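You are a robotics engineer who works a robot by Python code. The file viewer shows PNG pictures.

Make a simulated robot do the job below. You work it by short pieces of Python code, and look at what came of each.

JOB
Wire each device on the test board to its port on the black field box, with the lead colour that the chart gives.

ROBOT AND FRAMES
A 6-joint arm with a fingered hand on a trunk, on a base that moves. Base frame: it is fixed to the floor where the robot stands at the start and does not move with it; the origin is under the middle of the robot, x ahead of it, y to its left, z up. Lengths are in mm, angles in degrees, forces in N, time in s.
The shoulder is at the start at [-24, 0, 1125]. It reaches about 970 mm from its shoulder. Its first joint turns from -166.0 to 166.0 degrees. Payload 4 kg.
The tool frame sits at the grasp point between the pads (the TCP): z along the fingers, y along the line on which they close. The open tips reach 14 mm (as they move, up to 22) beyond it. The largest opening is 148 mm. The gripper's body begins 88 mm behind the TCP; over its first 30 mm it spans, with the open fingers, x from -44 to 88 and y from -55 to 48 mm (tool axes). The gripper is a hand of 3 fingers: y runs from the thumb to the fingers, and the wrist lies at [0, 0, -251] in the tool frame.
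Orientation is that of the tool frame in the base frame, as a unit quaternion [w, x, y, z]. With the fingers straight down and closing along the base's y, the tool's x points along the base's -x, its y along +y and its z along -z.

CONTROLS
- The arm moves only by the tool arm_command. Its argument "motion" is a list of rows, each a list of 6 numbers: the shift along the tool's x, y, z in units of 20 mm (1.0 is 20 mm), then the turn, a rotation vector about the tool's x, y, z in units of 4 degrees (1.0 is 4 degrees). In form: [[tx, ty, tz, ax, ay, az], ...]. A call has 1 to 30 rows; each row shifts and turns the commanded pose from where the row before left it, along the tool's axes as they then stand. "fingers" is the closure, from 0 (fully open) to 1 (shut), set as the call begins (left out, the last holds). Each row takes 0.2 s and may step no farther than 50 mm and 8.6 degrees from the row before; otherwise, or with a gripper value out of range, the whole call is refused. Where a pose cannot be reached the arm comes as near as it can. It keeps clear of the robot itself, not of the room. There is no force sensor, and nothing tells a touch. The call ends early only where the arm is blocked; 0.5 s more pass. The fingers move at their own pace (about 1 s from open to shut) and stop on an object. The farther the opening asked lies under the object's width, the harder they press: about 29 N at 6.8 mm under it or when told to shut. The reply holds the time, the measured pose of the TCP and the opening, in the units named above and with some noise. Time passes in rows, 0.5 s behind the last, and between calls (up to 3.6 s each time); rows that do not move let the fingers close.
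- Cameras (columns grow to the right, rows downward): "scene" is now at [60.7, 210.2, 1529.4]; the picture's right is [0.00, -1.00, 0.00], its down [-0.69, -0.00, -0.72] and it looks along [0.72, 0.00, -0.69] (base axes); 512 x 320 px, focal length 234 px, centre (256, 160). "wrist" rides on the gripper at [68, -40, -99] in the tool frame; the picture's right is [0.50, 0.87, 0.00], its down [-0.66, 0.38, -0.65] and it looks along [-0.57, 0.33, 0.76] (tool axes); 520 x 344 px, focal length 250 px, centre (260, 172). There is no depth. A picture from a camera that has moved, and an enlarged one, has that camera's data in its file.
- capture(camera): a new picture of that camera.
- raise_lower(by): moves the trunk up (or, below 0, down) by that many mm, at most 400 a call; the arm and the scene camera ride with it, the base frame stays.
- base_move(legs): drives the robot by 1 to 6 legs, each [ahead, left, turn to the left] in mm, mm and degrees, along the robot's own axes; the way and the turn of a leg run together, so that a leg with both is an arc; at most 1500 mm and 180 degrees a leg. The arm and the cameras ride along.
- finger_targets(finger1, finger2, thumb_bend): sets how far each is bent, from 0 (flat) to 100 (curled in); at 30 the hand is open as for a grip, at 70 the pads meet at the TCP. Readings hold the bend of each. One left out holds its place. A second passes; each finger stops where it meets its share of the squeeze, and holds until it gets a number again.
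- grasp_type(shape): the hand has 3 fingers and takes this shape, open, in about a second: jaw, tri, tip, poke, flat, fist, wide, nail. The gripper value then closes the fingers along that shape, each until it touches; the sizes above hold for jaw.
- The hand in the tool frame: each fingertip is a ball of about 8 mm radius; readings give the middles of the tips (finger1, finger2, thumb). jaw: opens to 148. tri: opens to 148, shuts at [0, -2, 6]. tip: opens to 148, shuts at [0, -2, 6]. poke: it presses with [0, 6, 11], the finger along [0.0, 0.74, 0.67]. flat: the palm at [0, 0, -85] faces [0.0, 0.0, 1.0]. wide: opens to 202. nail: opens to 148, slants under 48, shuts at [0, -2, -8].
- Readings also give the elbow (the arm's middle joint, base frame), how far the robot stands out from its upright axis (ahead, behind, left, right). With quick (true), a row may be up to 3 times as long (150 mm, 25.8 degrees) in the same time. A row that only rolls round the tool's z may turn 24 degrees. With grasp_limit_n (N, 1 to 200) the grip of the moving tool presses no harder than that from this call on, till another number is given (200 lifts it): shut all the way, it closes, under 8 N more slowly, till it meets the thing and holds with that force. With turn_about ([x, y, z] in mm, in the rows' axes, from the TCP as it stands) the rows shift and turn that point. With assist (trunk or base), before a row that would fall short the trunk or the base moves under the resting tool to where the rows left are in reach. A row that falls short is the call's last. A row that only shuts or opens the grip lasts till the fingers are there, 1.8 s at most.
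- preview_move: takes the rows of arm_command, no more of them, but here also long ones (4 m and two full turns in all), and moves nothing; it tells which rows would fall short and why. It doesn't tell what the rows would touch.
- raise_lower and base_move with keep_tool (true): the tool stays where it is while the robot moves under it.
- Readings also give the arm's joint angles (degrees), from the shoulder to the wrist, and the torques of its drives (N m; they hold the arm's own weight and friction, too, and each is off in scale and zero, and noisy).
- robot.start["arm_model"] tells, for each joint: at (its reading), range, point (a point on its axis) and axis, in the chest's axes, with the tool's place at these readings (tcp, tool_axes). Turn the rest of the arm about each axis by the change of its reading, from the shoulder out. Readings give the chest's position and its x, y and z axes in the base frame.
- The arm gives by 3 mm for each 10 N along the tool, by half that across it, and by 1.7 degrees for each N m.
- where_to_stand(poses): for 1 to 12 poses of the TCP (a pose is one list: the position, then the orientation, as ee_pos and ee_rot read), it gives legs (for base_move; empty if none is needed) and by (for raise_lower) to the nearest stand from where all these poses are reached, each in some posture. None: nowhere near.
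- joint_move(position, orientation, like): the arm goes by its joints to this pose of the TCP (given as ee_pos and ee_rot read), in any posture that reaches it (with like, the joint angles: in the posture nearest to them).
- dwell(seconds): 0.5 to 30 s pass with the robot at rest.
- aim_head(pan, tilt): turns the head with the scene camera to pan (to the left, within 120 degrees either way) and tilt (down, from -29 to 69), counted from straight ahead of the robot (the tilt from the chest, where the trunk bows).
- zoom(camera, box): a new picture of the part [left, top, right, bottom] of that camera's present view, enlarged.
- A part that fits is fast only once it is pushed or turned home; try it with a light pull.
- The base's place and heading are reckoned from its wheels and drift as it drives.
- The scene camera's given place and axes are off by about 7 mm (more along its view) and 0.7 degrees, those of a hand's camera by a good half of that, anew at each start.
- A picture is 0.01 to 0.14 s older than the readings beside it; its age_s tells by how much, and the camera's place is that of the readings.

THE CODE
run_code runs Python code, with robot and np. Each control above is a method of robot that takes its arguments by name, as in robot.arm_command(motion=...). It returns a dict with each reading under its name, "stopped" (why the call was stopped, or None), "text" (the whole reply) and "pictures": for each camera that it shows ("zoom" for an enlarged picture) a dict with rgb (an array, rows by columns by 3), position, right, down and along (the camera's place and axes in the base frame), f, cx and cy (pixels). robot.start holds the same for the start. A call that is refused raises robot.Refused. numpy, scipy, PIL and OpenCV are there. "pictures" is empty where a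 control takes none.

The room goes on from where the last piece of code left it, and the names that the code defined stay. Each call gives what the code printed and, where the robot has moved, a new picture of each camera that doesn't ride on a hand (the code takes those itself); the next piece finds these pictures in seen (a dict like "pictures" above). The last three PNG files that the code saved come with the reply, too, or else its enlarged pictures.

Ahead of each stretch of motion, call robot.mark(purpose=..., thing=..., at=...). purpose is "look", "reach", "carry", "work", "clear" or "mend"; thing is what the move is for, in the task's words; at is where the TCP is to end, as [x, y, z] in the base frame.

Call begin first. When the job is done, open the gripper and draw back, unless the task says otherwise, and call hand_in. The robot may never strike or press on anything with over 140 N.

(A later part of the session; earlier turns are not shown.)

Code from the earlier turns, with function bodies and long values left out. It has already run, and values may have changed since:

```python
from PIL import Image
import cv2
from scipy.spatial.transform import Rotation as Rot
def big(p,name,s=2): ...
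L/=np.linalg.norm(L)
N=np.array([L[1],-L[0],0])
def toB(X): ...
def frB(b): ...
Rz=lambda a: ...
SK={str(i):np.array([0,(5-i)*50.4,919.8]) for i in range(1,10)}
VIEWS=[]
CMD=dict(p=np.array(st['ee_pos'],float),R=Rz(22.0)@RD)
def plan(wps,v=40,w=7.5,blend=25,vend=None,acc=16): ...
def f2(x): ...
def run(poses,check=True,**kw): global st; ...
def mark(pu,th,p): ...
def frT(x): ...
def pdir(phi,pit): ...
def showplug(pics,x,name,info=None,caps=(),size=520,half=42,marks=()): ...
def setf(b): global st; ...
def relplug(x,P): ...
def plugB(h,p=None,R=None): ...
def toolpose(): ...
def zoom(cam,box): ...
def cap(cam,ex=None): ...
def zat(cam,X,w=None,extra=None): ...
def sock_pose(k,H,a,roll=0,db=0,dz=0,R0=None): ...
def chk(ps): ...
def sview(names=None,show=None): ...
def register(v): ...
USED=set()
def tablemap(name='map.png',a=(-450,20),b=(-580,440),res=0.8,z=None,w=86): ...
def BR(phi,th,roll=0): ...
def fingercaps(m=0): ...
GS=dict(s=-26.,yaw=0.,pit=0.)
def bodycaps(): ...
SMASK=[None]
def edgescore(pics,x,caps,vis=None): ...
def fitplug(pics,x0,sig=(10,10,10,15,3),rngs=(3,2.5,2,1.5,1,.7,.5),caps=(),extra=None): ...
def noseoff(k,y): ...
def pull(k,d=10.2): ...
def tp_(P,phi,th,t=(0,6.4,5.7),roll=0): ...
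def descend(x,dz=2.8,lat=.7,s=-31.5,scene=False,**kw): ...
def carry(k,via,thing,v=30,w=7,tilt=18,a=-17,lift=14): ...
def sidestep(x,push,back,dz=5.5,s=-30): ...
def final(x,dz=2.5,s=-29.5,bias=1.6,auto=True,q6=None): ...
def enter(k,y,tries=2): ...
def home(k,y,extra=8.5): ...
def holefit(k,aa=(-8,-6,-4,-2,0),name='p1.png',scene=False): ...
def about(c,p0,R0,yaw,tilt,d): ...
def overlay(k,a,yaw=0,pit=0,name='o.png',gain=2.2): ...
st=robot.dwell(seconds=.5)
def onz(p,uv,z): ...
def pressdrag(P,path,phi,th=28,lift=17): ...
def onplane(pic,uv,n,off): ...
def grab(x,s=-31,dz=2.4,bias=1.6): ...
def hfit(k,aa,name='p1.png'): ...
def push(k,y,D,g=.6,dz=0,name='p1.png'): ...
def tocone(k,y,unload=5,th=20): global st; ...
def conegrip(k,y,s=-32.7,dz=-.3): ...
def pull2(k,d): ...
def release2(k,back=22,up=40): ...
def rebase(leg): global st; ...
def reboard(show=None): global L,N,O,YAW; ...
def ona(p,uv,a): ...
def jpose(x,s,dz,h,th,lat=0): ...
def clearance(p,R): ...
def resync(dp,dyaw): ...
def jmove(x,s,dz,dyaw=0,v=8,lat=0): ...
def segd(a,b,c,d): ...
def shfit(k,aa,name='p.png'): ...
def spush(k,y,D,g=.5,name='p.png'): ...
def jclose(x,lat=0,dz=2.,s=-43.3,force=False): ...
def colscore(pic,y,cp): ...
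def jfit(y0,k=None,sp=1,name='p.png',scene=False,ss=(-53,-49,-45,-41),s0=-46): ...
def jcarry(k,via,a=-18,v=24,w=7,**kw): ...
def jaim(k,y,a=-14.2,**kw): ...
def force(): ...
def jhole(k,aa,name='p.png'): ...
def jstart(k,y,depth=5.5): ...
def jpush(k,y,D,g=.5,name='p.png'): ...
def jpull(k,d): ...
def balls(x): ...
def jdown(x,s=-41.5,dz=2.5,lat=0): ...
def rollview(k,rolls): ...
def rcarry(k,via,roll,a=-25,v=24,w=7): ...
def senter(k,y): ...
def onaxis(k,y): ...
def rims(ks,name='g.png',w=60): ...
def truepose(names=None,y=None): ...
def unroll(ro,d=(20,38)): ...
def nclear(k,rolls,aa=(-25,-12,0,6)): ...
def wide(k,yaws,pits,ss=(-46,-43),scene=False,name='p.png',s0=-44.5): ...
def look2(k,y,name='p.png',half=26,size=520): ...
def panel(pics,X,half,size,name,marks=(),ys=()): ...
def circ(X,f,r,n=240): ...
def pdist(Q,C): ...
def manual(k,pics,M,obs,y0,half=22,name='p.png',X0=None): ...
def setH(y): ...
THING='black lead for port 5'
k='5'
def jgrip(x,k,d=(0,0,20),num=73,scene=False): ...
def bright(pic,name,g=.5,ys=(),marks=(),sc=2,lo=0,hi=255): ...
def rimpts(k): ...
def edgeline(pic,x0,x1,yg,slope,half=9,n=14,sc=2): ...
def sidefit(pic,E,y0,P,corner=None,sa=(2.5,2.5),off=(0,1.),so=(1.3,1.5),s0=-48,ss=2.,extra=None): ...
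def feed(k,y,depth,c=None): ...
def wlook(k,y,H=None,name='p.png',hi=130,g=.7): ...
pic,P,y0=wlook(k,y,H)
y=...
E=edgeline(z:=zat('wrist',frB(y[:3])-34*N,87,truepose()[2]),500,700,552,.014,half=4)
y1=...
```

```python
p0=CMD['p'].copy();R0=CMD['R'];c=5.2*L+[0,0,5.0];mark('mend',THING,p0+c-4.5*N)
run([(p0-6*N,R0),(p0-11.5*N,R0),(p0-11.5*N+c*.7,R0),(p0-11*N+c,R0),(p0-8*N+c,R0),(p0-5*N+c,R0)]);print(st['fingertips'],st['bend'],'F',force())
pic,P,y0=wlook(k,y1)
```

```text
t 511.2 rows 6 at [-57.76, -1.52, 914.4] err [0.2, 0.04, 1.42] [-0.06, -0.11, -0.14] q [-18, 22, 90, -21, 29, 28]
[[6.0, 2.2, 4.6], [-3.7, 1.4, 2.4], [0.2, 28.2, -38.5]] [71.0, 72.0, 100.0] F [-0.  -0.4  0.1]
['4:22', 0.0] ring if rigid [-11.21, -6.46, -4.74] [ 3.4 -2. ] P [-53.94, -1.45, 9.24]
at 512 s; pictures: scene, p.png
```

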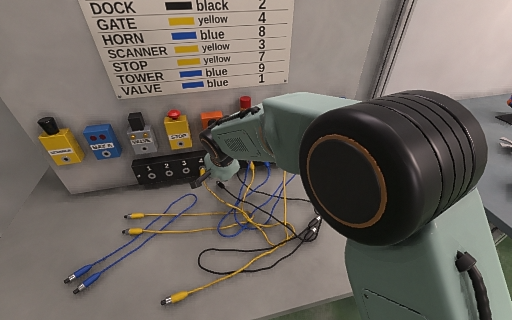

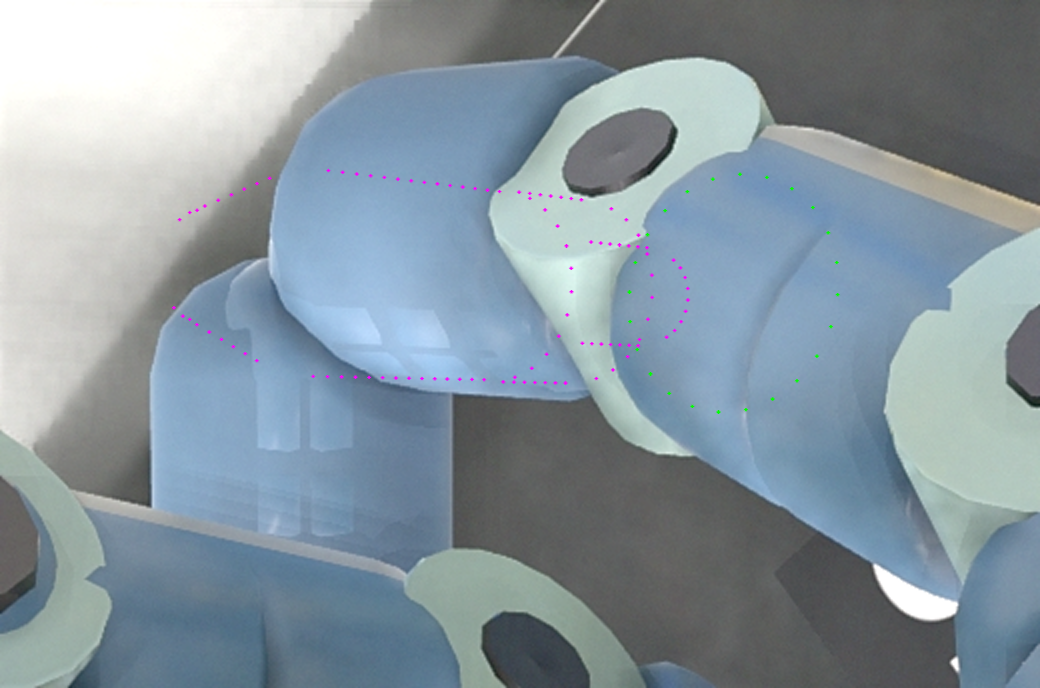

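```python
big(cap('wrist'),'w.png');big(zoom('scene',[180,150,340,250]),'s.png');tablemap('map.png',a=(-450,20),b=(-460,400),res=.8)
```

```text
at 512 s; pictures: w.png, s.png, map.png
```

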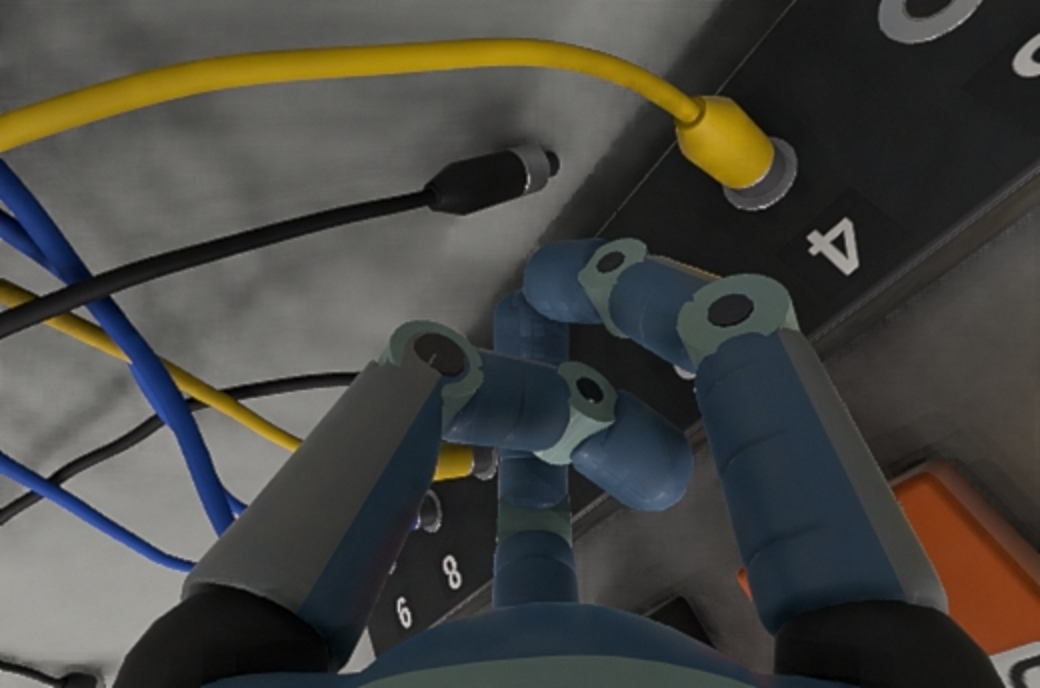

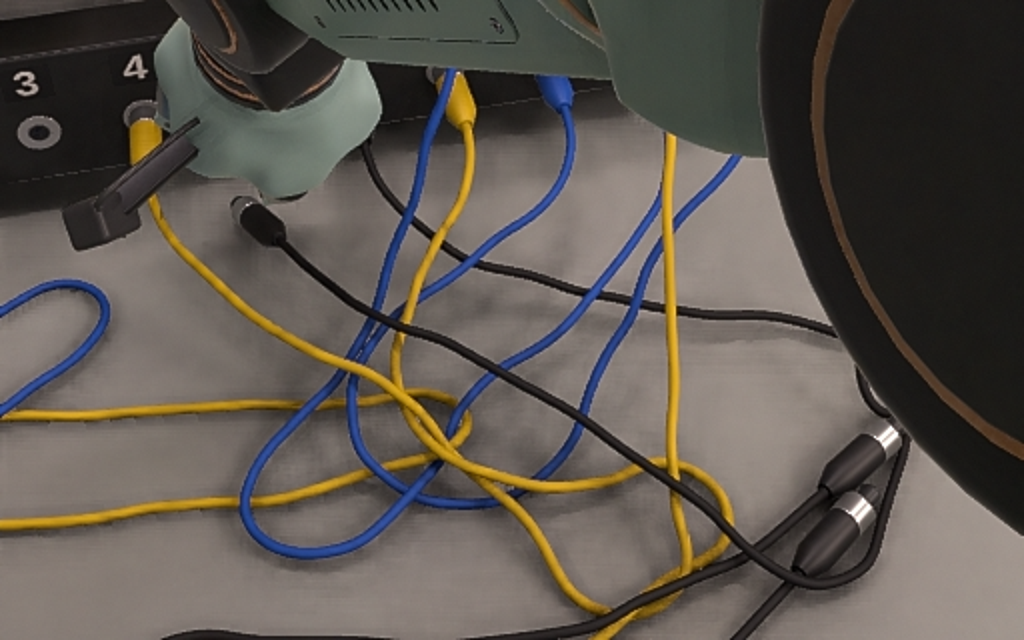

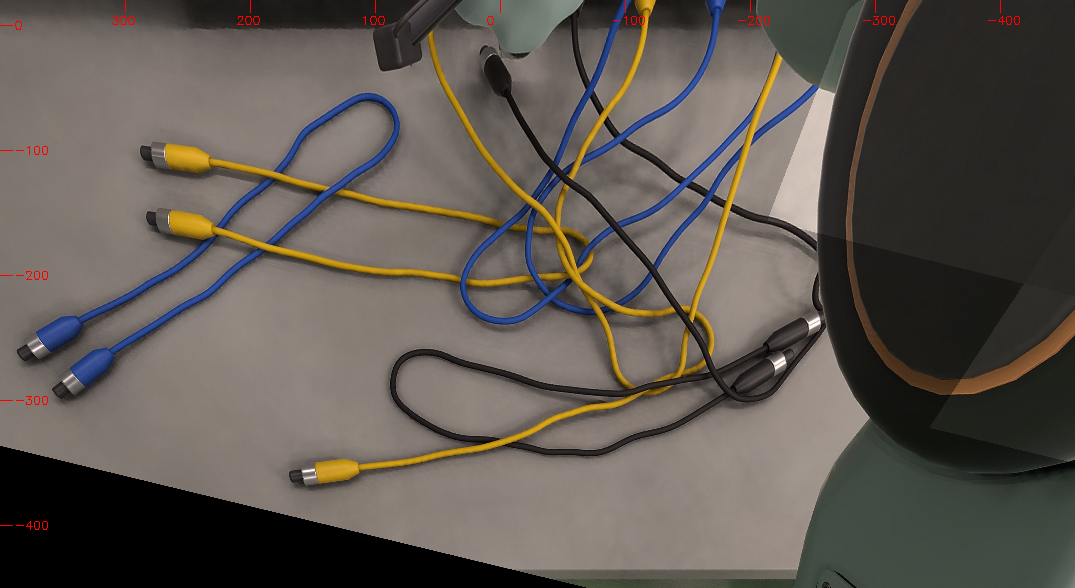

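```python
p,R,ex,ks=truepose();n=len(VIEWS);exs=None
if sview([q for q in SK if q not in USED]): exs,_=register(VIEWS[-1])
del VIEWS[n:]
X=frB(np.array([-42,2,860.]));pics=[zat('wrist',X,130,ex),zat('scene',X,56,exs)];C=[]
for a in (-32,-26):
  for h in (22,32):
    for pt in (-3,-12):
        y,inf=fitplug(pics,np.r_[a,10,857,h,pt],sig=(8,8,4,12,12),caps=fingercaps(0)+bodycaps(),rngs=(3,2,1,.6));C.append((edgescore(pics,y,fingercaps(0)+bodycaps())[0],y))
C.sort(key=lambda c:-c[0]);x=C[0][1];showplug(pics,x,'p.png',size=440,half=40);print(f2(x),[round(c[0]) for c in C],'tail',f2(toB(frB(x[:3])-44*pdir(*x[3:5]))))
pw=zat('wrist',frT([0,20,10]),170);ims=[]
for yw,tl in ((0,27),(0,15),(0,8),(-10,20),(-10,14),(-20,27)):
    f=np.array([np.sin(np.radians(yw)),np.cos(np.radians(yw))*np.cos(np.radians(tl)),np.cos(np.radians(yw))*np.sin(np.radians(tl))]);P0=np.array([1-yw*.15,1,4.5]);pp,RR=toolpose();yy=plugB((P0+46*f,f),pp,RR)
    bright(pw,'t.png',g=.8,ys=[yy],sc=1);im=np.array(Image.open('t.png'));cv2.putText(im,str((yw,tl)),(10,30),0,.8,(255,0,0),2);ims.append(im)
Image.fromarray(np.vstack([np.hstack(ims[:3]),np.hstack(ims[3:])])).save('q.png')
```

```text
[-30.16, 9.24, 856.27, 19.29, -18.58] [5423, 5415, 5415, 5414, 5414, 5414, 5413, 5412] tail [-69.52, -4.54, 870.29]
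at 512 s; pictures: p.png, t.png, q.png
```

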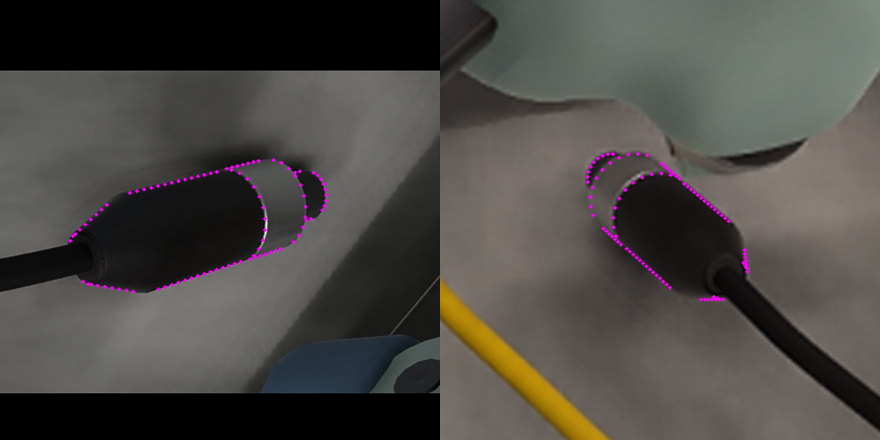

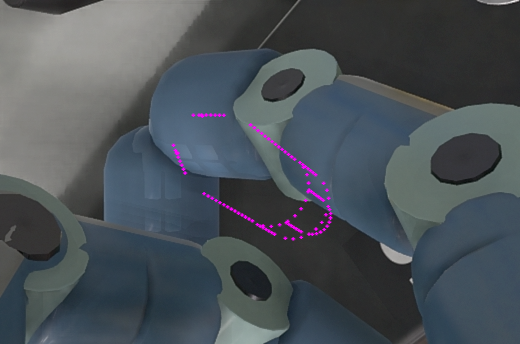

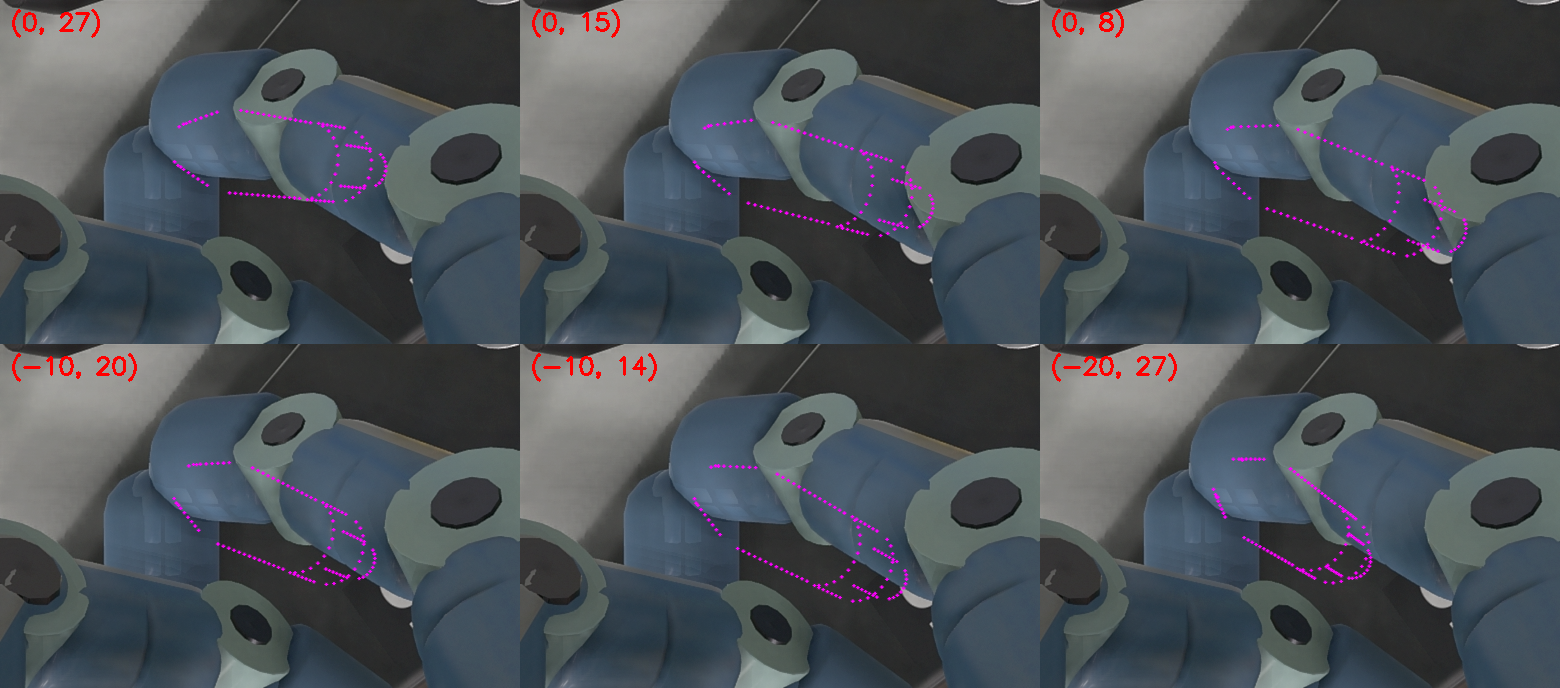

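```python
def tipsB():
    p,R=toolpose();return p+np.array(st['fingertips'])[:2]@R.T
def at_tail(x,s,dz,h,th,lat=0,T=None):
    T=np.array(st['fingertips'])[:2].mean(0) if T is None else T
    return tp_(toB(frB(x[:3])+s*pdir(*x[3:5])+lat*pdir(x[3]+90,0))+[0,0,dz],h,th,T)
pg,Rg=at_tail(x,-39.5,0,34,7,T=np.array([2.9,7.6,6]));mark('mend',THING,pg)
setf([64.5,68,None]);TS=np.array([2.9,7.6,6.])
ps=plan([tp_((-66,-3,905),15,20,TS),(pg+[0,0,16],Rg)],v=12,w=6,blend=8);chk(ps);run(ps)
def ffit(x,name='p.png',scene=False,w=150):
    p,R,ex,ks=truepose();X=frB(x[:3])-20*pdir(*x[3:5]);pics=[zat('wrist',X,w,ex)];cp=fingercaps(-.8)+bodycaps()
    y,inf=fitplug(pics,x,sig=(2,2,1,3,3),caps=cp,rngs=(2,1.2,.7));showplug(pics,y,name,caps=cp,size=480,half=40)
    print(ks,f2(y),'inl %d/%d'%(inf['inl'],inf['n']),'balls',relplug(y,p+np.array(st['fingertips'])[:2]@R.T).round(1).tolist(),'by old',relplug(x,p+np.array(st['fingertips'])[:2]@R.T).round(1).tolist(),'hand-cmd',f2(toB(p)-toB(CMD['p'])));return y
x1=ffit(x); big(cap('wrist'),'w.png')
```

```text
bend [64.0, 68.0, 100.0] tips [[15.9, 8.7, 6.7], [-9.8, 5.4, 5.3], [-0.1, 27.6, -39.4]] 
q min [-17, 22, 66, -14, 32, -20, 0] max [-14, 34, 88, 0, 63, 18, 0]
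t 514.9 rows 7 at [-70.46, -10.87, 891.3] err [0.37, -0.64, 1.25] [0.34, 0.2, 0.09] q [-14, 34, 65, 0, 63, -21]
['3:38', '7:18', 0.01] [-30.8, 9.39, 856.81, 19.23, -18.52] inl 51/53 balls [[-47.4, 11.9, 15.5], [-44.5, -13.9, 17.4]] by old [[-48.1, 12.3, 15.8], [-45.3, -13.5, 17.6]] hand-cmd [-0.62, -0.91, 2.19]
at 515 s; pictures: scene, p.png, w.png
```

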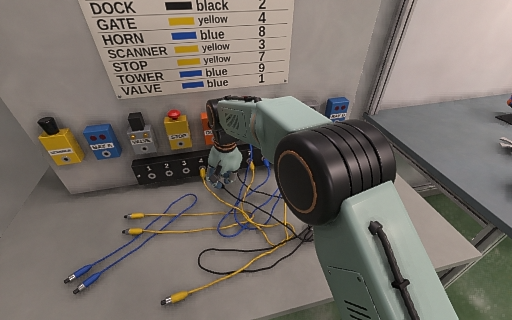

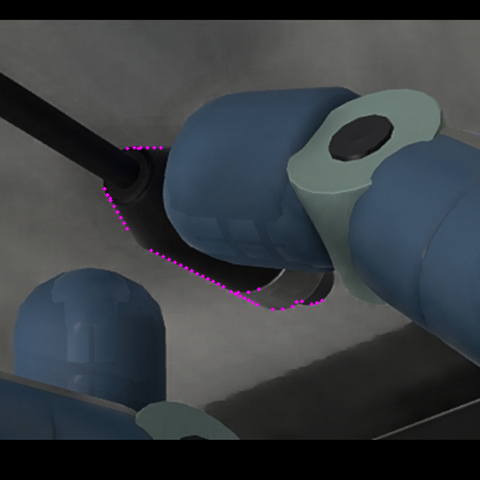

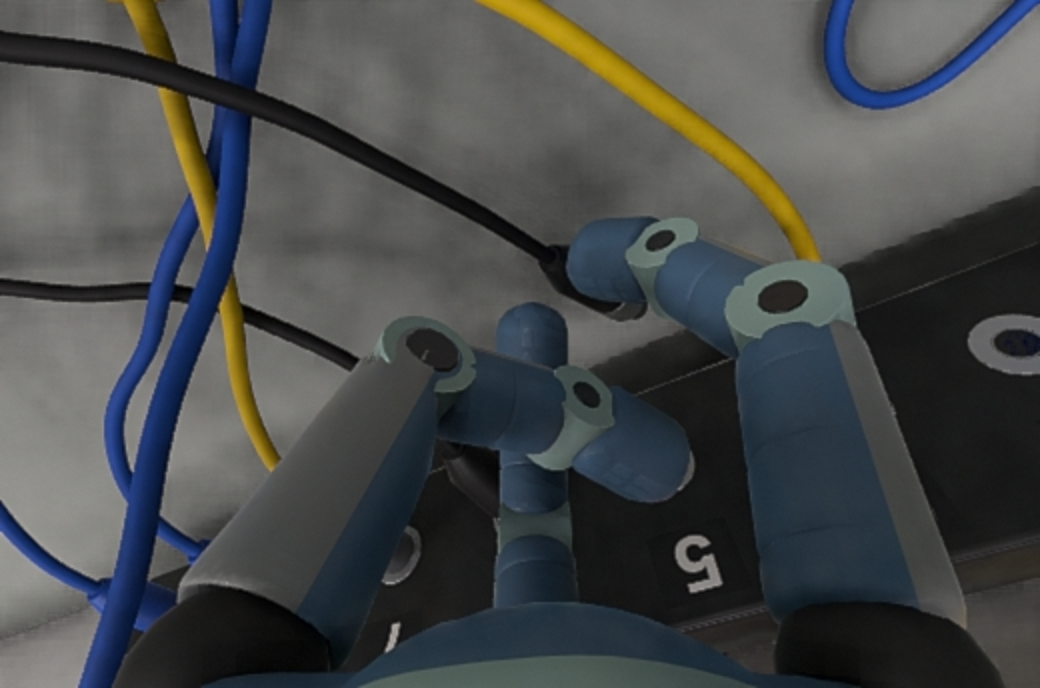

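```python
def goto_rel(x,B,tgt,v=8):
    f=pdir(*x[3:5]);l=pdir(x[3]+90,0);d=np.stack([f,l,np.cross(f,l)],1)@(np.array(tgt)-B);pg=CMD['p']+d
    run(plan(([(pg-[0,0,d[2]*.55],CMD['R'])] if d[2]<-6 else [])+[(pg,CMD['R'])],v=v,w=4,blend=3))
GS['tq']=np.array(st['joint torques']);p,R,ex,ks=truepose();B=relplug(x1,p+np.array(st['fingertips'])[:2]@R.T).mean(0)
goto_rel(x1,B,(-39.5,0,0));x2=ffit(x1);print(force())
```

```text
t 515.8 rows 3 at [-70.81, -9.87, 874.1] err [-0.45, -0.57, 1.73] [0.27, 0.01, 0.01] q [-14, 35, 67, 0, 61, -21]
['5:39', 0.0] [-31.66, 10.09, 857.25, 20.38, -8.69] inl 63/65 balls [[-39.2, 13.3, 6.6], [-37.0, -13.3, 6.3]] by old [[-40.7, 13.5, -0.0], [-37.9, -13.0, 0.2]] hand-cmd [-0.64, -1.06, 1.47]
[ 0.1 -0.1 -0.3]
at 516 s; pictures: scene, p.png
```

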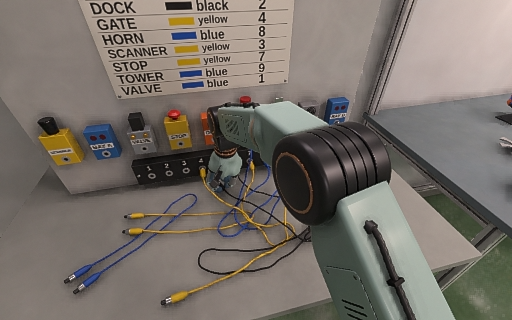

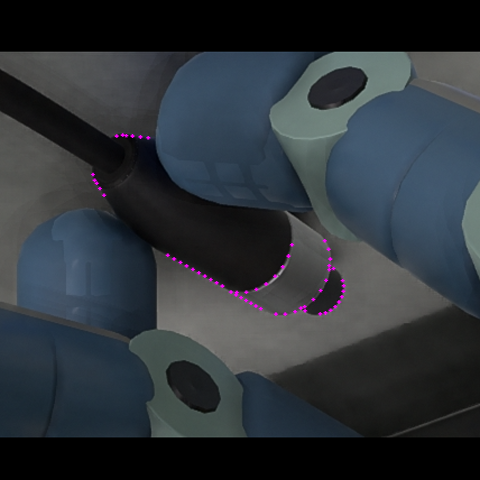

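```python
run(plan([(CMD['p']-3.8*pdir(x2[3],0)+[0,0,-1.5],CMD['R'])],v=5));x3=ffit(np.r_[x2[:4],-13]);print(force())
```

```text
t 517.1 rows 1 at [-73.93, -10.66, 871.3] err [-0.25, -0.52, 0.91] [0.28, 0.09, 0.02] q [-14, 34, 68, 0, 60, -21]
['5:40', 0.01] [-31.26, 10.44, 857.11, 20.69, -15.58] inl 65/66 balls [[-42.7, 13.0, -0.1], [-40.6, -13.5, -0.2]] by old [[-42.2, 13.0, 1.7], [-40.0, -13.5, 1.6]] hand-cmd [0.19, -1.06, 1.71]
[-0.5 -0.3  0.5]
at 519 s; pictures: scene, p.png
```

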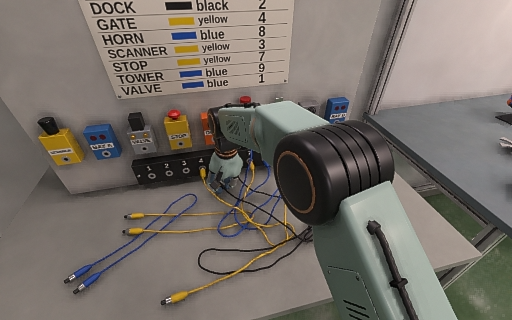

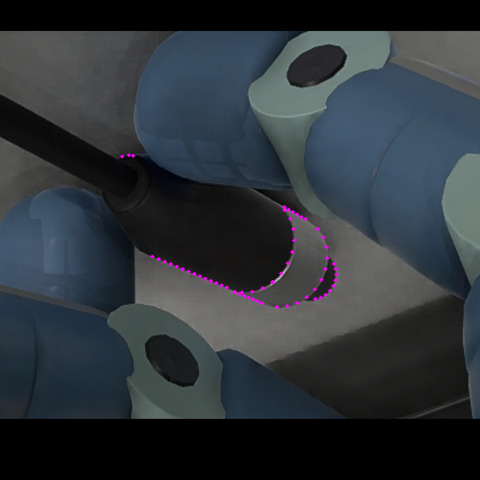

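```python
setf([100,100,None]);print(force())
def vfit(y0,k=None,name='p.png',dirs=((0,0),(-6,0),(6,0),(0,6),(0,-6),(-12,0)),ss=(-48,-44),scene=False,w=120):
    """plug in the pinch with its nose in the wrist's view; the fingertips are only a weak prior"""
    p,R,ex,ks=truepose(None,y0);tp=p+np.array(st['fingertips'])@R.T;P=tp[:2].mean(0);exs=None
    pics=[zat('wrist',P+22*pdir(*y0[3:5]),w,ex)];cp=fingercaps(-1.5)+bodycaps()
    if scene:
        n=len(VIEWS)
        if sview([q for q in SK if q not in USED and q!=k]): exs,_=register(VIEWS[-1])
        del VIEWS[n:];pics.append(zat('scene',P+22*pdir(*y0[3:5]),56,exs))
    def extra(y): q=relplug(y,P);return np.r_[(q[0]+46.5)/5,q[1]/2.5,(q[2]-1.5)/3]
    S=[y0]+[np.r_[toB(P-s*pdir(y0[3]+a,y0[4]+b)),y0[3]+a,y0[4]+b] for s in ss for a,b in dirs];SMASK[0]=k
    try:
        C=[]
        for s in S:
            y,inf=fitplug(pics,s,sig=(6,6,6,10,10),caps=cp,rngs=(2.5,1.3,.7),extra=extra);C.append((edgescore(pics,y,cp)[0]-6*(extra(y)**2).sum()+colscore(pics[0],y,cp),y))
        C.sort(key=lambda c:-c[0]);y,inf=fitplug(pics,C[0][1],sig=(6,6,6,10,10),caps=cp,rngs=(.7,.5,.4),extra=extra)
        br=[dict(q,rgb=(255*(np.asarray(q['rgb'])/255.)**.65).astype(np.uint8)) for q in pics];showplug(br,y,name,caps=cp,size=520,half=32,marks=rimpts(k) if k else ())
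    finally: SMASK[0]=None
    f=pdir(*y[3:5])@R;GS.update(p=p,R=R,y=y,H=((frB(y[:3])-p)@R,f),s=relplug(y,P)[0],pics=pics)
    print(ks,'sc',[round(c[0]) for c in C[:4]],'inl %d/%d'%(inf['inl'],inf['n']),'sd',inf['sd'].round(2).tolist(),'balls',relplug(y,tp[:2]).round(1).tolist(),'in hand: yaw %.1f tilt %.1f'%(np.degrees(np.arcsin(f[0])),np.degrees(np.arctan2(f[2],f[1]))),'| ang',np.round(y[3:],1).tolist(),*(('ring',f2(y[:3]-SK[k]),'nose',f2(noseoff(k,y))) if k else (f2(y[:3]),)),st['fingertips'][:2],st['bend']);return y
y=vfit(x3)
```

```text
bend [78.0, 87.0, 100.0] tips [[-5.4, -2.9, -6.4], [12.6, -12.3, -18.6], [-0.3, 28.0, -41.8]] 
[-0.2 -0.2  0.6]
[] sc [341, 305, 271, 130] inl 19/20 sd [2.6, 0.22, 1.96, 1.61, 1.14] balls [[-44.3, -9.9, -3.1], [-60.2, 6.1, 4.1]] in hand: yaw -8.9 tilt 22.0 | ang [24.9, -14.7] [-38.51, 10.01, 869.38] [[-5.4, -2.9, -6.4], [12.6, -12.3, -18.6]] [78.0, 87.0, 100.0]
at 523 s; pictures: scene, p.png
```

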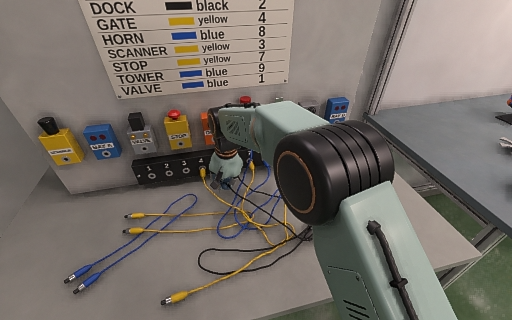

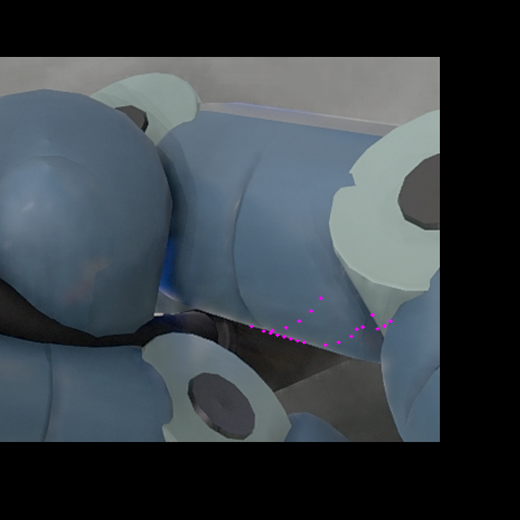

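```python
bright(cap('wrist'),'w.png',g=.8);big(zoom('scene',[195,150,265,194]),'s.png')
```

```text
at 523 s; pictures: w.png, s.png
```

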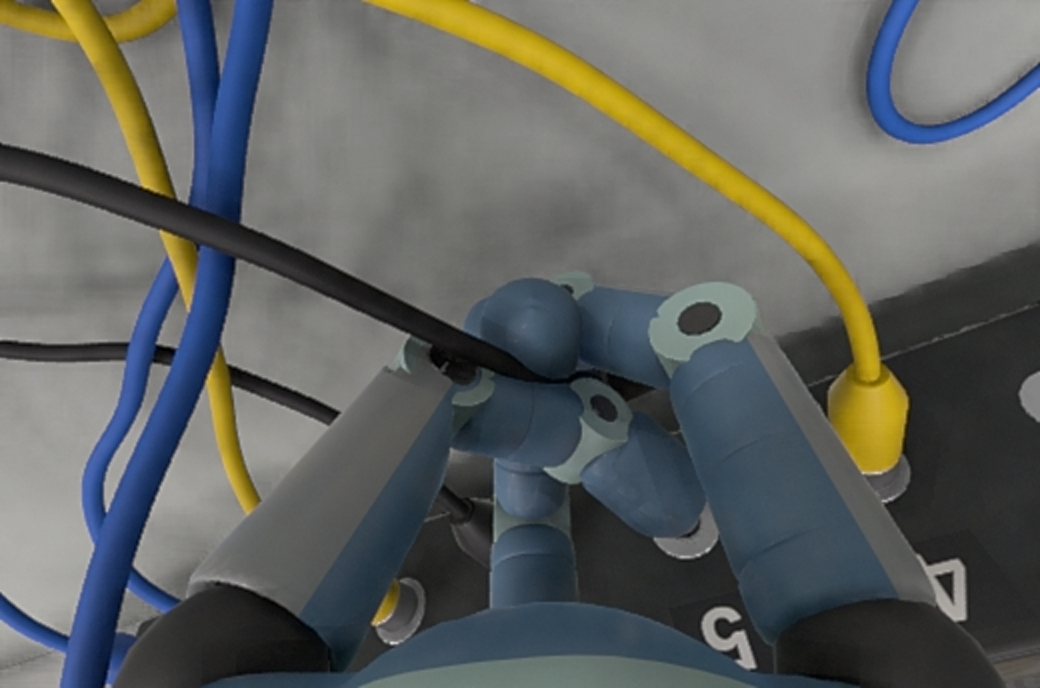

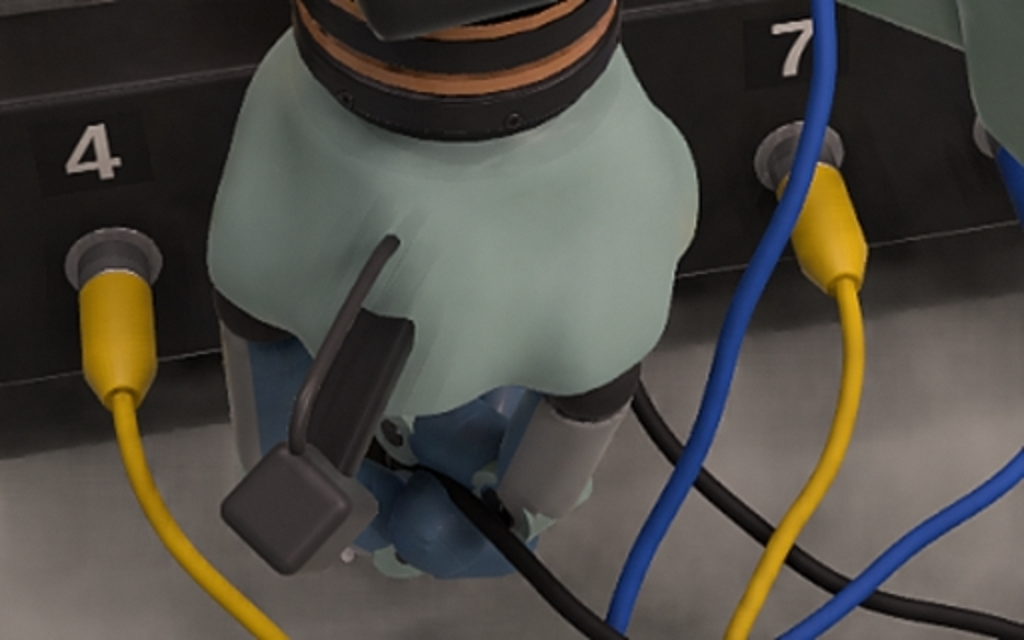

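```python
setf([64,64,None]);bright(cap('wrist'),'w.png',g=.8)
```

```text
bend [64.0, 68.0, 100.0] tips [[16.7, 10.1, 5.9], [-11.9, 6.6, 2.5], [-0.1, 28.3, -40.1]]
at 525 s; pictures: scene, w.png
```

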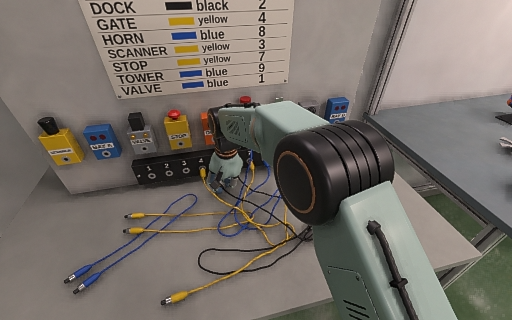

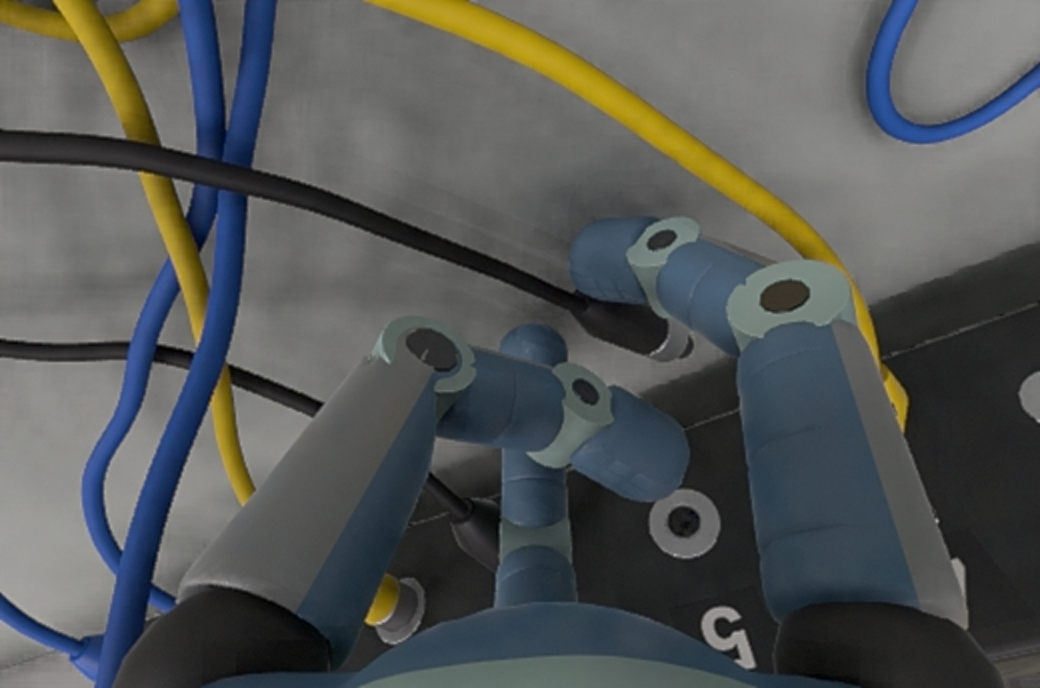

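```python
setf([66,66,None])
p,R,ex,ks=truepose();W=cap('wrist',ex);print(onz(W,(668/2,340/2),857),onz(W,(583/2,312/2),868));pic=zat('wrist',frB(onz(W,(630/2,328/2),861)),120,ex);cp=fingercaps(-.8)+bodycaps();C=[];r0=onz(W,(670/2,342/2),857)
for h in (15,25,35):
  for pt in (-5,-17):
    for da in (-3,3):
        y,inf=fitplug([pic],np.r_[r0+[da,0,0],h,pt],sig=(8,8,.6,12,12),caps=cp,rngs=(3,2,1,.6));C.append((edgescore([pic],y,cp)[0],y))
C.sort(key=lambda c:-c[0]);x=C[0][1];showplug([pic],x,'p.png',size=480,half=40);print(ks,f2(x),[round(c[0]) for c in C],'tail',f2(toB(frB(x[:3])-44*pdir(*x[3:5]))),relplug(x,p+np.array(st['fingertips'])[:2]@R.T).round(1))
```

```text
bend [66.0, 66.0, 100.0] tips [[14.0, 8.4, 6.6], [-13.8, 7.9, 6.2], [0.2, 28.9, -37.7]] 
[-27.1  17.4 857. ] [-63.2  -1.3 868. ]
['5:39', 0.01] [-28.11, 14.56, 856.73, 25.2, -16.86] [2047, 2047, 1944, 1203, 1180, 1046, 997, 771, 770, 706, 454, 354] tail [-66.21, -3.37, 869.49] [[-46.3  11.3  -3.3]
 [-42.8 -16.3  -2. ]]
at 531 s; pictures: scene, p.png
```

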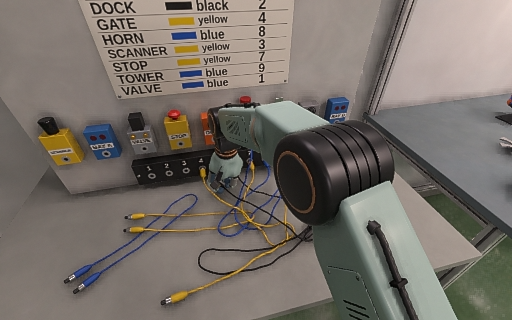

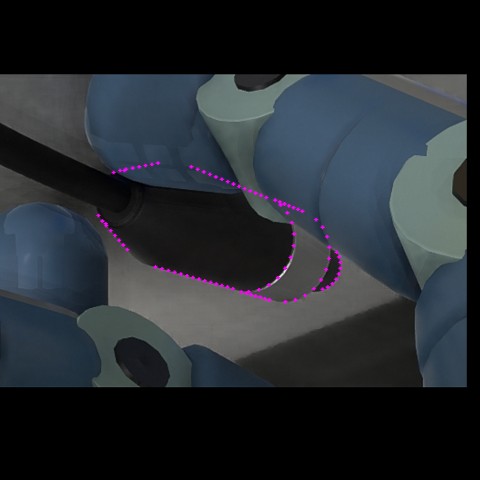

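```python
def retarget(x,tgt,h,th,v=6):
    p,R,ex,ks=truepose();T=np.array(st['fingertips'])[:2].mean(0);off=p-CMD['p'];f=pdir(*x[3:5]);l=pdir(x[3]+90,0);Rg=BR(h,th)
    pg=frB(x[:3])+np.stack([f,l,np.cross(f,l)],1)@np.array(tgt)-Rg@T-off;return pg,Rg
pg,Rg=retarget(x,(-41.5,0,2.3),30,5)
p,R=toolpose();print([toB(pg+Rg@((c[1]-p)@R)).round().tolist() for c in fingercaps(0)])
GS['tq']=np.array(st['joint torques']);run(plan([(pg,Rg)],v=5,w=3));x3=ffit(x);print(force())
```

```text
[[-74.0, 48.0, 916.0], [-72.0, 26.0, 887.0], [-70.0, 11.0, 869.0], [-26.0, -35.0, 916.0], [-45.0, -22.0, 887.0], [-57.0, -13.0, 869.0], [-94.0, -19.0, 907.0], [-64.0, -1.0, 903.0], [-49.0, 7.0, 915.0]]
t 531.8 rows 2 at [-70.92, -6.37, 875.8] err [0.85, -1.05, 1.02] [-0.1, -0.09, -0.05] q [-15, 36, 63, -2, 64, -15]
['5:36', 0.0] [-28.38, 14.24, 856.69, 25.66, -15.84] inl 52/52 balls [[-41.2, 13.6, 2.7], [-39.8, -14.2, 3.6]] by old [[-41.7, 13.1, 1.8], [-40.1, -14.7, 2.7]] hand-cmd [1.05, -1.48, 1.49]
[-0.3 -0.3  0.1]
at 532 s; pictures: scene, p.png
```

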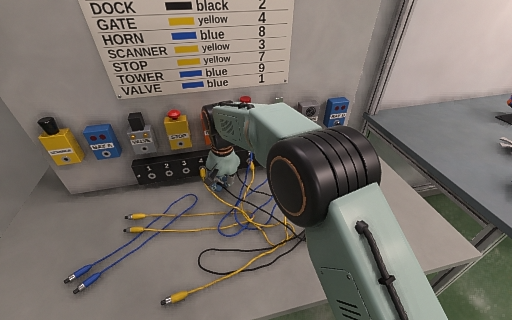

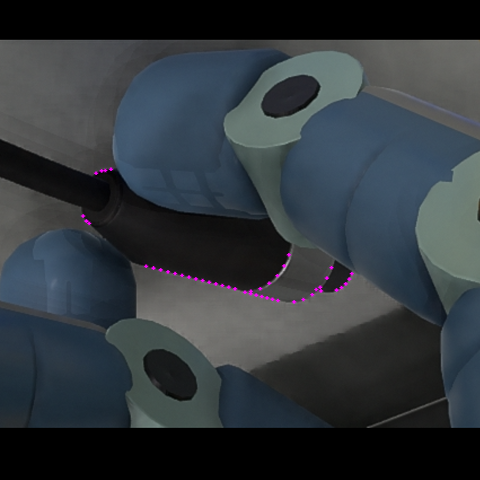

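```python
run([(CMD['p']+[0,0,-1.0],CMD['R'])]);p,R,ex,ks=truepose();print(relplug(x3,p+np.array(st['fingertips'])[:2]@R.T).round(1).tolist())
setf([75,75,None]);y=vfit(x3,dirs=((0,0),(5,0),(0,5),(5,5)))
```

```text
t 532.2 rows 1 at [-72.35, -8.06, 873.1] err [-0.37, -1.66, 0.44] [0.06, -0.01, -0.05] q [-15, 36, 64, -2, 64, -15]
[[-41.9, 13.5, 1.3], [-40.5, -14.3, 2.0]]
bend [72.0, 71.0, 100.0] tips [[7.5, -0.9, 2.0], [-7.8, -0.5, 2.9], [0.2, 28.2, -40.1]] 
['5:27', 0.01] sc [1047, 1046, 1037, 784] inl 35/35 sd [1.97, 0.41, 1.91, 1.27, 1.25] balls [[-44.9, 8.0, 1.9], [-44.6, -7.3, 1.1]] in hand: yaw 1.3 tilt 21.9 | ang [31.3, -16.8] [-34.91, 13.88, 858.29] [[7.5, -0.9, 2.0], [-7.8, -0.5, 2.9]] [72.0, 71.0, 100.0]
at 535 s; pictures: scene, p.png
```

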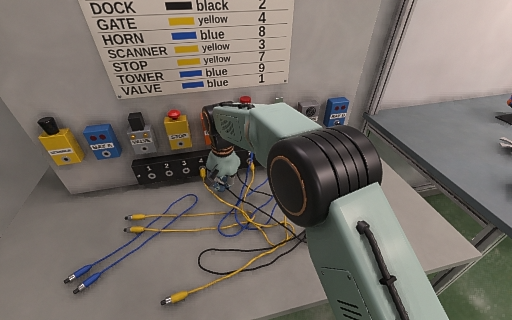

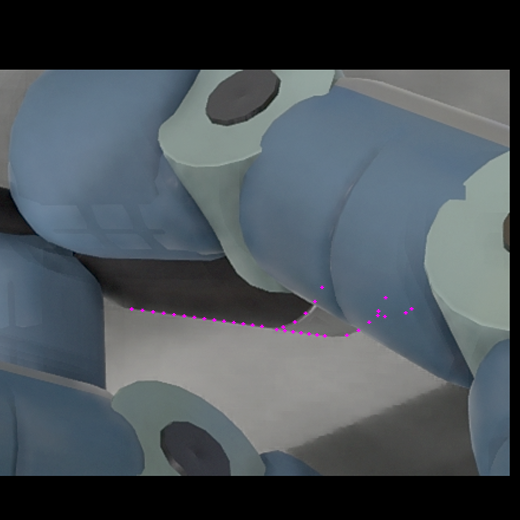

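```python
TJ=np.array(st['fingertips'])[:2].mean(0);P0=toB(CMD['p']+CMD['R']@TJ);print(P0);mark('carry',THING,frB(SK[k]+[-62,0,0]))
run([(CMD['p']+[0,0,-d],CMD['R']) for d in (3.5,7)]);y=vfit(np.r_[y[:2],857.3,y[3],-8],dirs=((0,0),(4,0),(0,4),(-4,-4)),name='p1.png')
th=np.degrees(np.arctan2(GS['H'][1][2],GS['H'][1][1]));print(th)
```

```text
[-71.5  -5.8 871.4]
t 536.2 rows 2 at [-71.25, -7.21, 868.6] err [-0.13, -1.13, 1.54] [-0.06, -0.03, -0.09] q [-15, 36, 64, -2, 63, -15]
['5:29', 0.0] sc [1416, 1408, 1400, 1397] inl 43/43 sd [1.69, 0.19, 1.45, 0.67, 0.76] balls [[-45.1, 8.5, 2.4], [-44.8, -6.8, 1.6]] in hand: yaw 1.0 tilt 12.5 | ang [30.9, -7.5] [-33.18, 15.12, 858.04] [[7.5, -0.9, 2.0], [-7.8, -0.5, 2.9]] [72.0, 71.0, 100.0]
12.463534339870886
at 536 s; pictures: scene, p1.png
```

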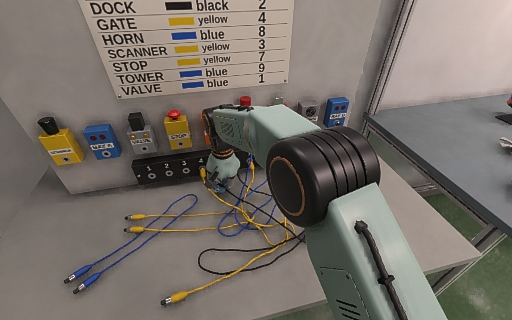

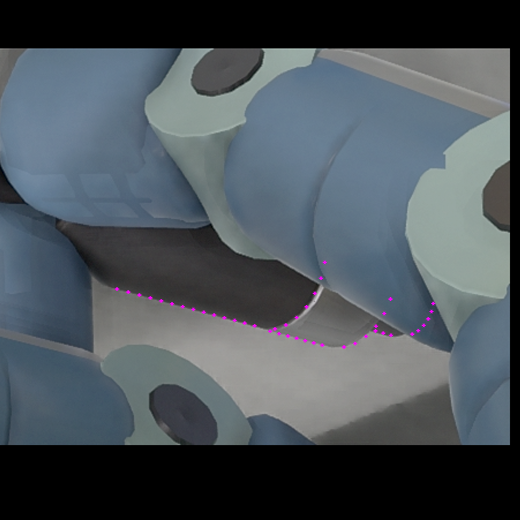

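```python
e=frB(y[:3])-GS['pics'][0]['position'];e/=np.linalg.norm(e);H=(GS['H'][0]+(e*1.0)@GS['R'],GS['H'][1])
def hold_pose(k,H,a,yaw=0,pit=0,R0=None,db=0,dz=0):
    """tool pose that puts the nose on the socket's axis, the ring a mm out, the plug at this yaw and pitch"""
    p,R=sock_pose(k,H,a,R0=R0 if R0 is not None else BR(0,20));Q=Rz(yaw)@Rot.from_rotvec(-L*np.radians(pit)).as_matrix();c=frB(SK[k]+[a+11,0,0]);return c+Q@(p-c)+db*L+[0,0,dz],Q@R
pg,Rg=hold_pose(k,H,-19,yaw=1)
ps=plan([tp_((-74,-5,888),27,9,TJ),tp_((-72,-2,902),12,12,TJ),(pg,Rg)],v=12,w=5.5,blend=8);chk(ps);run(ps);p,R=toolpose()
y=vfit(plugB(H,p,R),k,dirs=((0,0),(5,0),(0,-4),(8,0)),ss=(-45.5,));print(force())
```

```text
q min [-17, 30, 66, -8, 56, -14, 0] max [-15, 35, 72, -1, 62, 20, 0]
t 538.3 rows 8 at [-65.19, -0.7, 909.3] err [-0.02, -1.2, 1.2] [-0.09, 0.18, -0.08] q [-17, 30, 69, -8, 58, 20]
[] sc [72, 55, 23, 12] inl 16/21 sd [1.55, 0.97, 1.36, 1.11, 0.95] balls [[-41.1, 8.3, 2.2], [-41.6, -8.6, 3.4]] in hand: yaw 5.5 tilt 10.4 | ang [5.5, 1.9] ring [-29.84, 3.54, 3.89] nose [-18.9, 4.58, 4.24] [[8.6, -7.3, 0.0], [-8.3, -6.0, -0.9]] [74.0, 73.0, 100.0]
[ 1.1 -0.1 -0.7]
at 539 s; pictures: scene, p.png
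```

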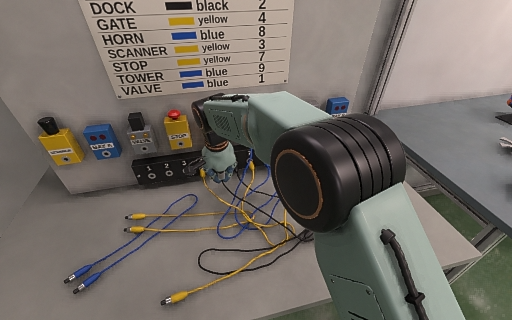

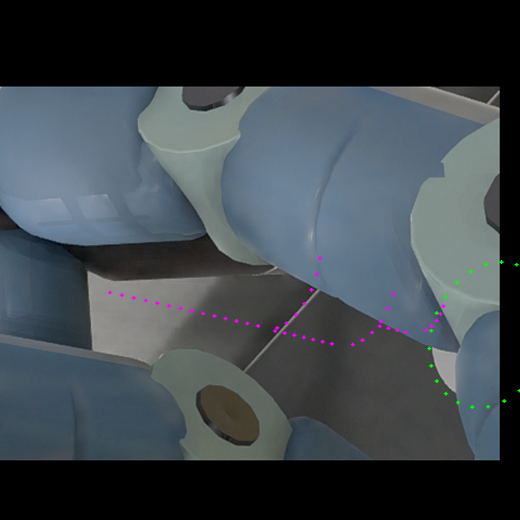

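```python
p,R,ex,ks=truepose();n=len(VIEWS);exs=None
if sview([q for q in SK if q not in USED and q!=k]): exs,_=register(VIEWS[-1])
del VIEWS[n:]
z=zat('scene',frB(SK[k])-50*N,56,exs);bright(z,'s.png',g=.6,marks=rimpts(k)+list(tipsB()));bright(cap('wrist'),'w.png',g=.7)
y=vfit(np.r_[y[:3],12,-10],k,dirs=((0,0),(6,6),(-6,-6),(6,0),(0,-6),(-6,0)),ss=(-45.5,))
```

```text
[] sc [449, 412, 411, 407] inl 25/26 sd [1.61, 2.35, 2.55, 3.54, 3.23] balls [[-44.3, 8.6, 1.6], [-46.0, -8.3, 2.4]] in hand: yaw 8.5 tilt 27.1 | ang [8.6, -14.6] ring [-28.35, 5.79, -7.99] nose [-17.82, 7.39, -10.77] [[8.6, -7.3, 0.0], [-8.3, -6.0, -0.9]] [74.0, 73.0, 100.0]
at 539 s; pictures: s.png, w.png, p.png
```

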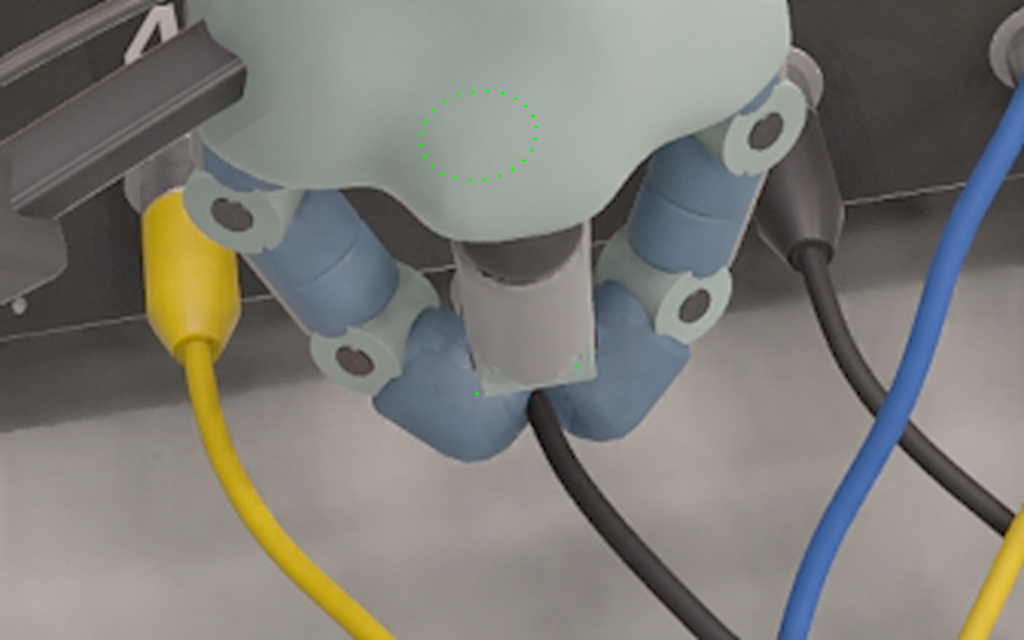

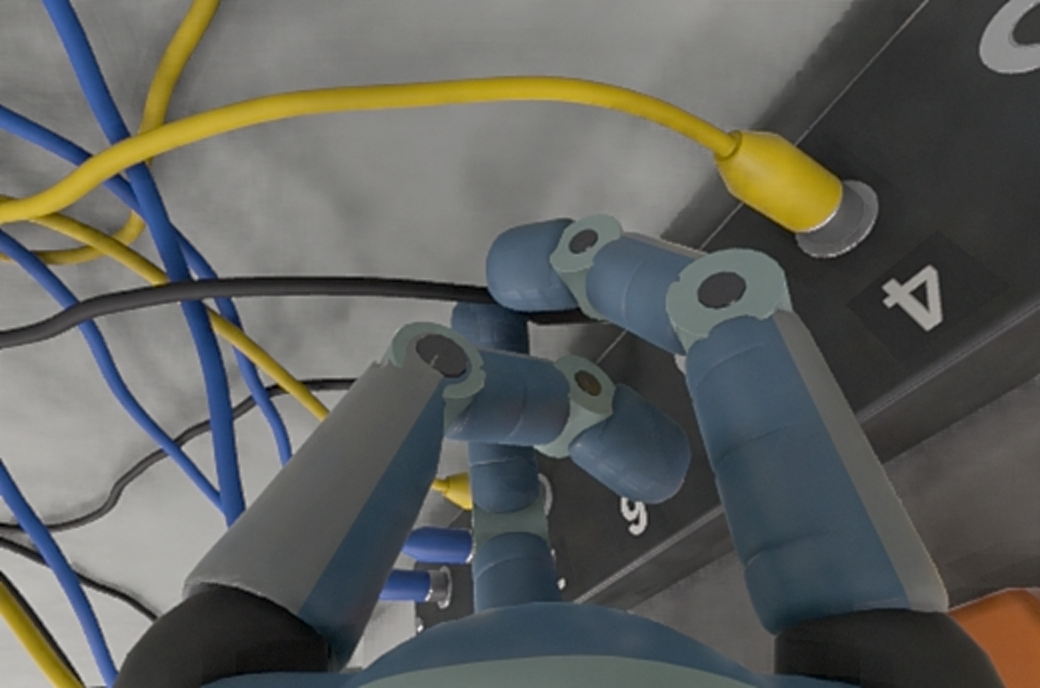

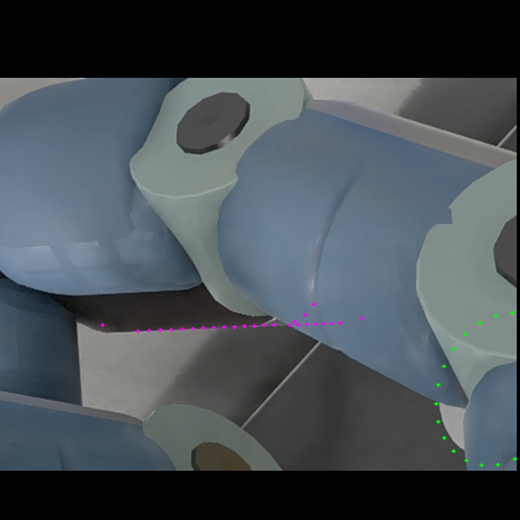

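```python
X=frB(y[:3]);pics=[GS['pics'][0],zat('scene',X,50,exs)];M=panel(pics,X-8*N,22,600,'p.png',ys=[y])
```

```text
at 539 s; pictures: p.png
```

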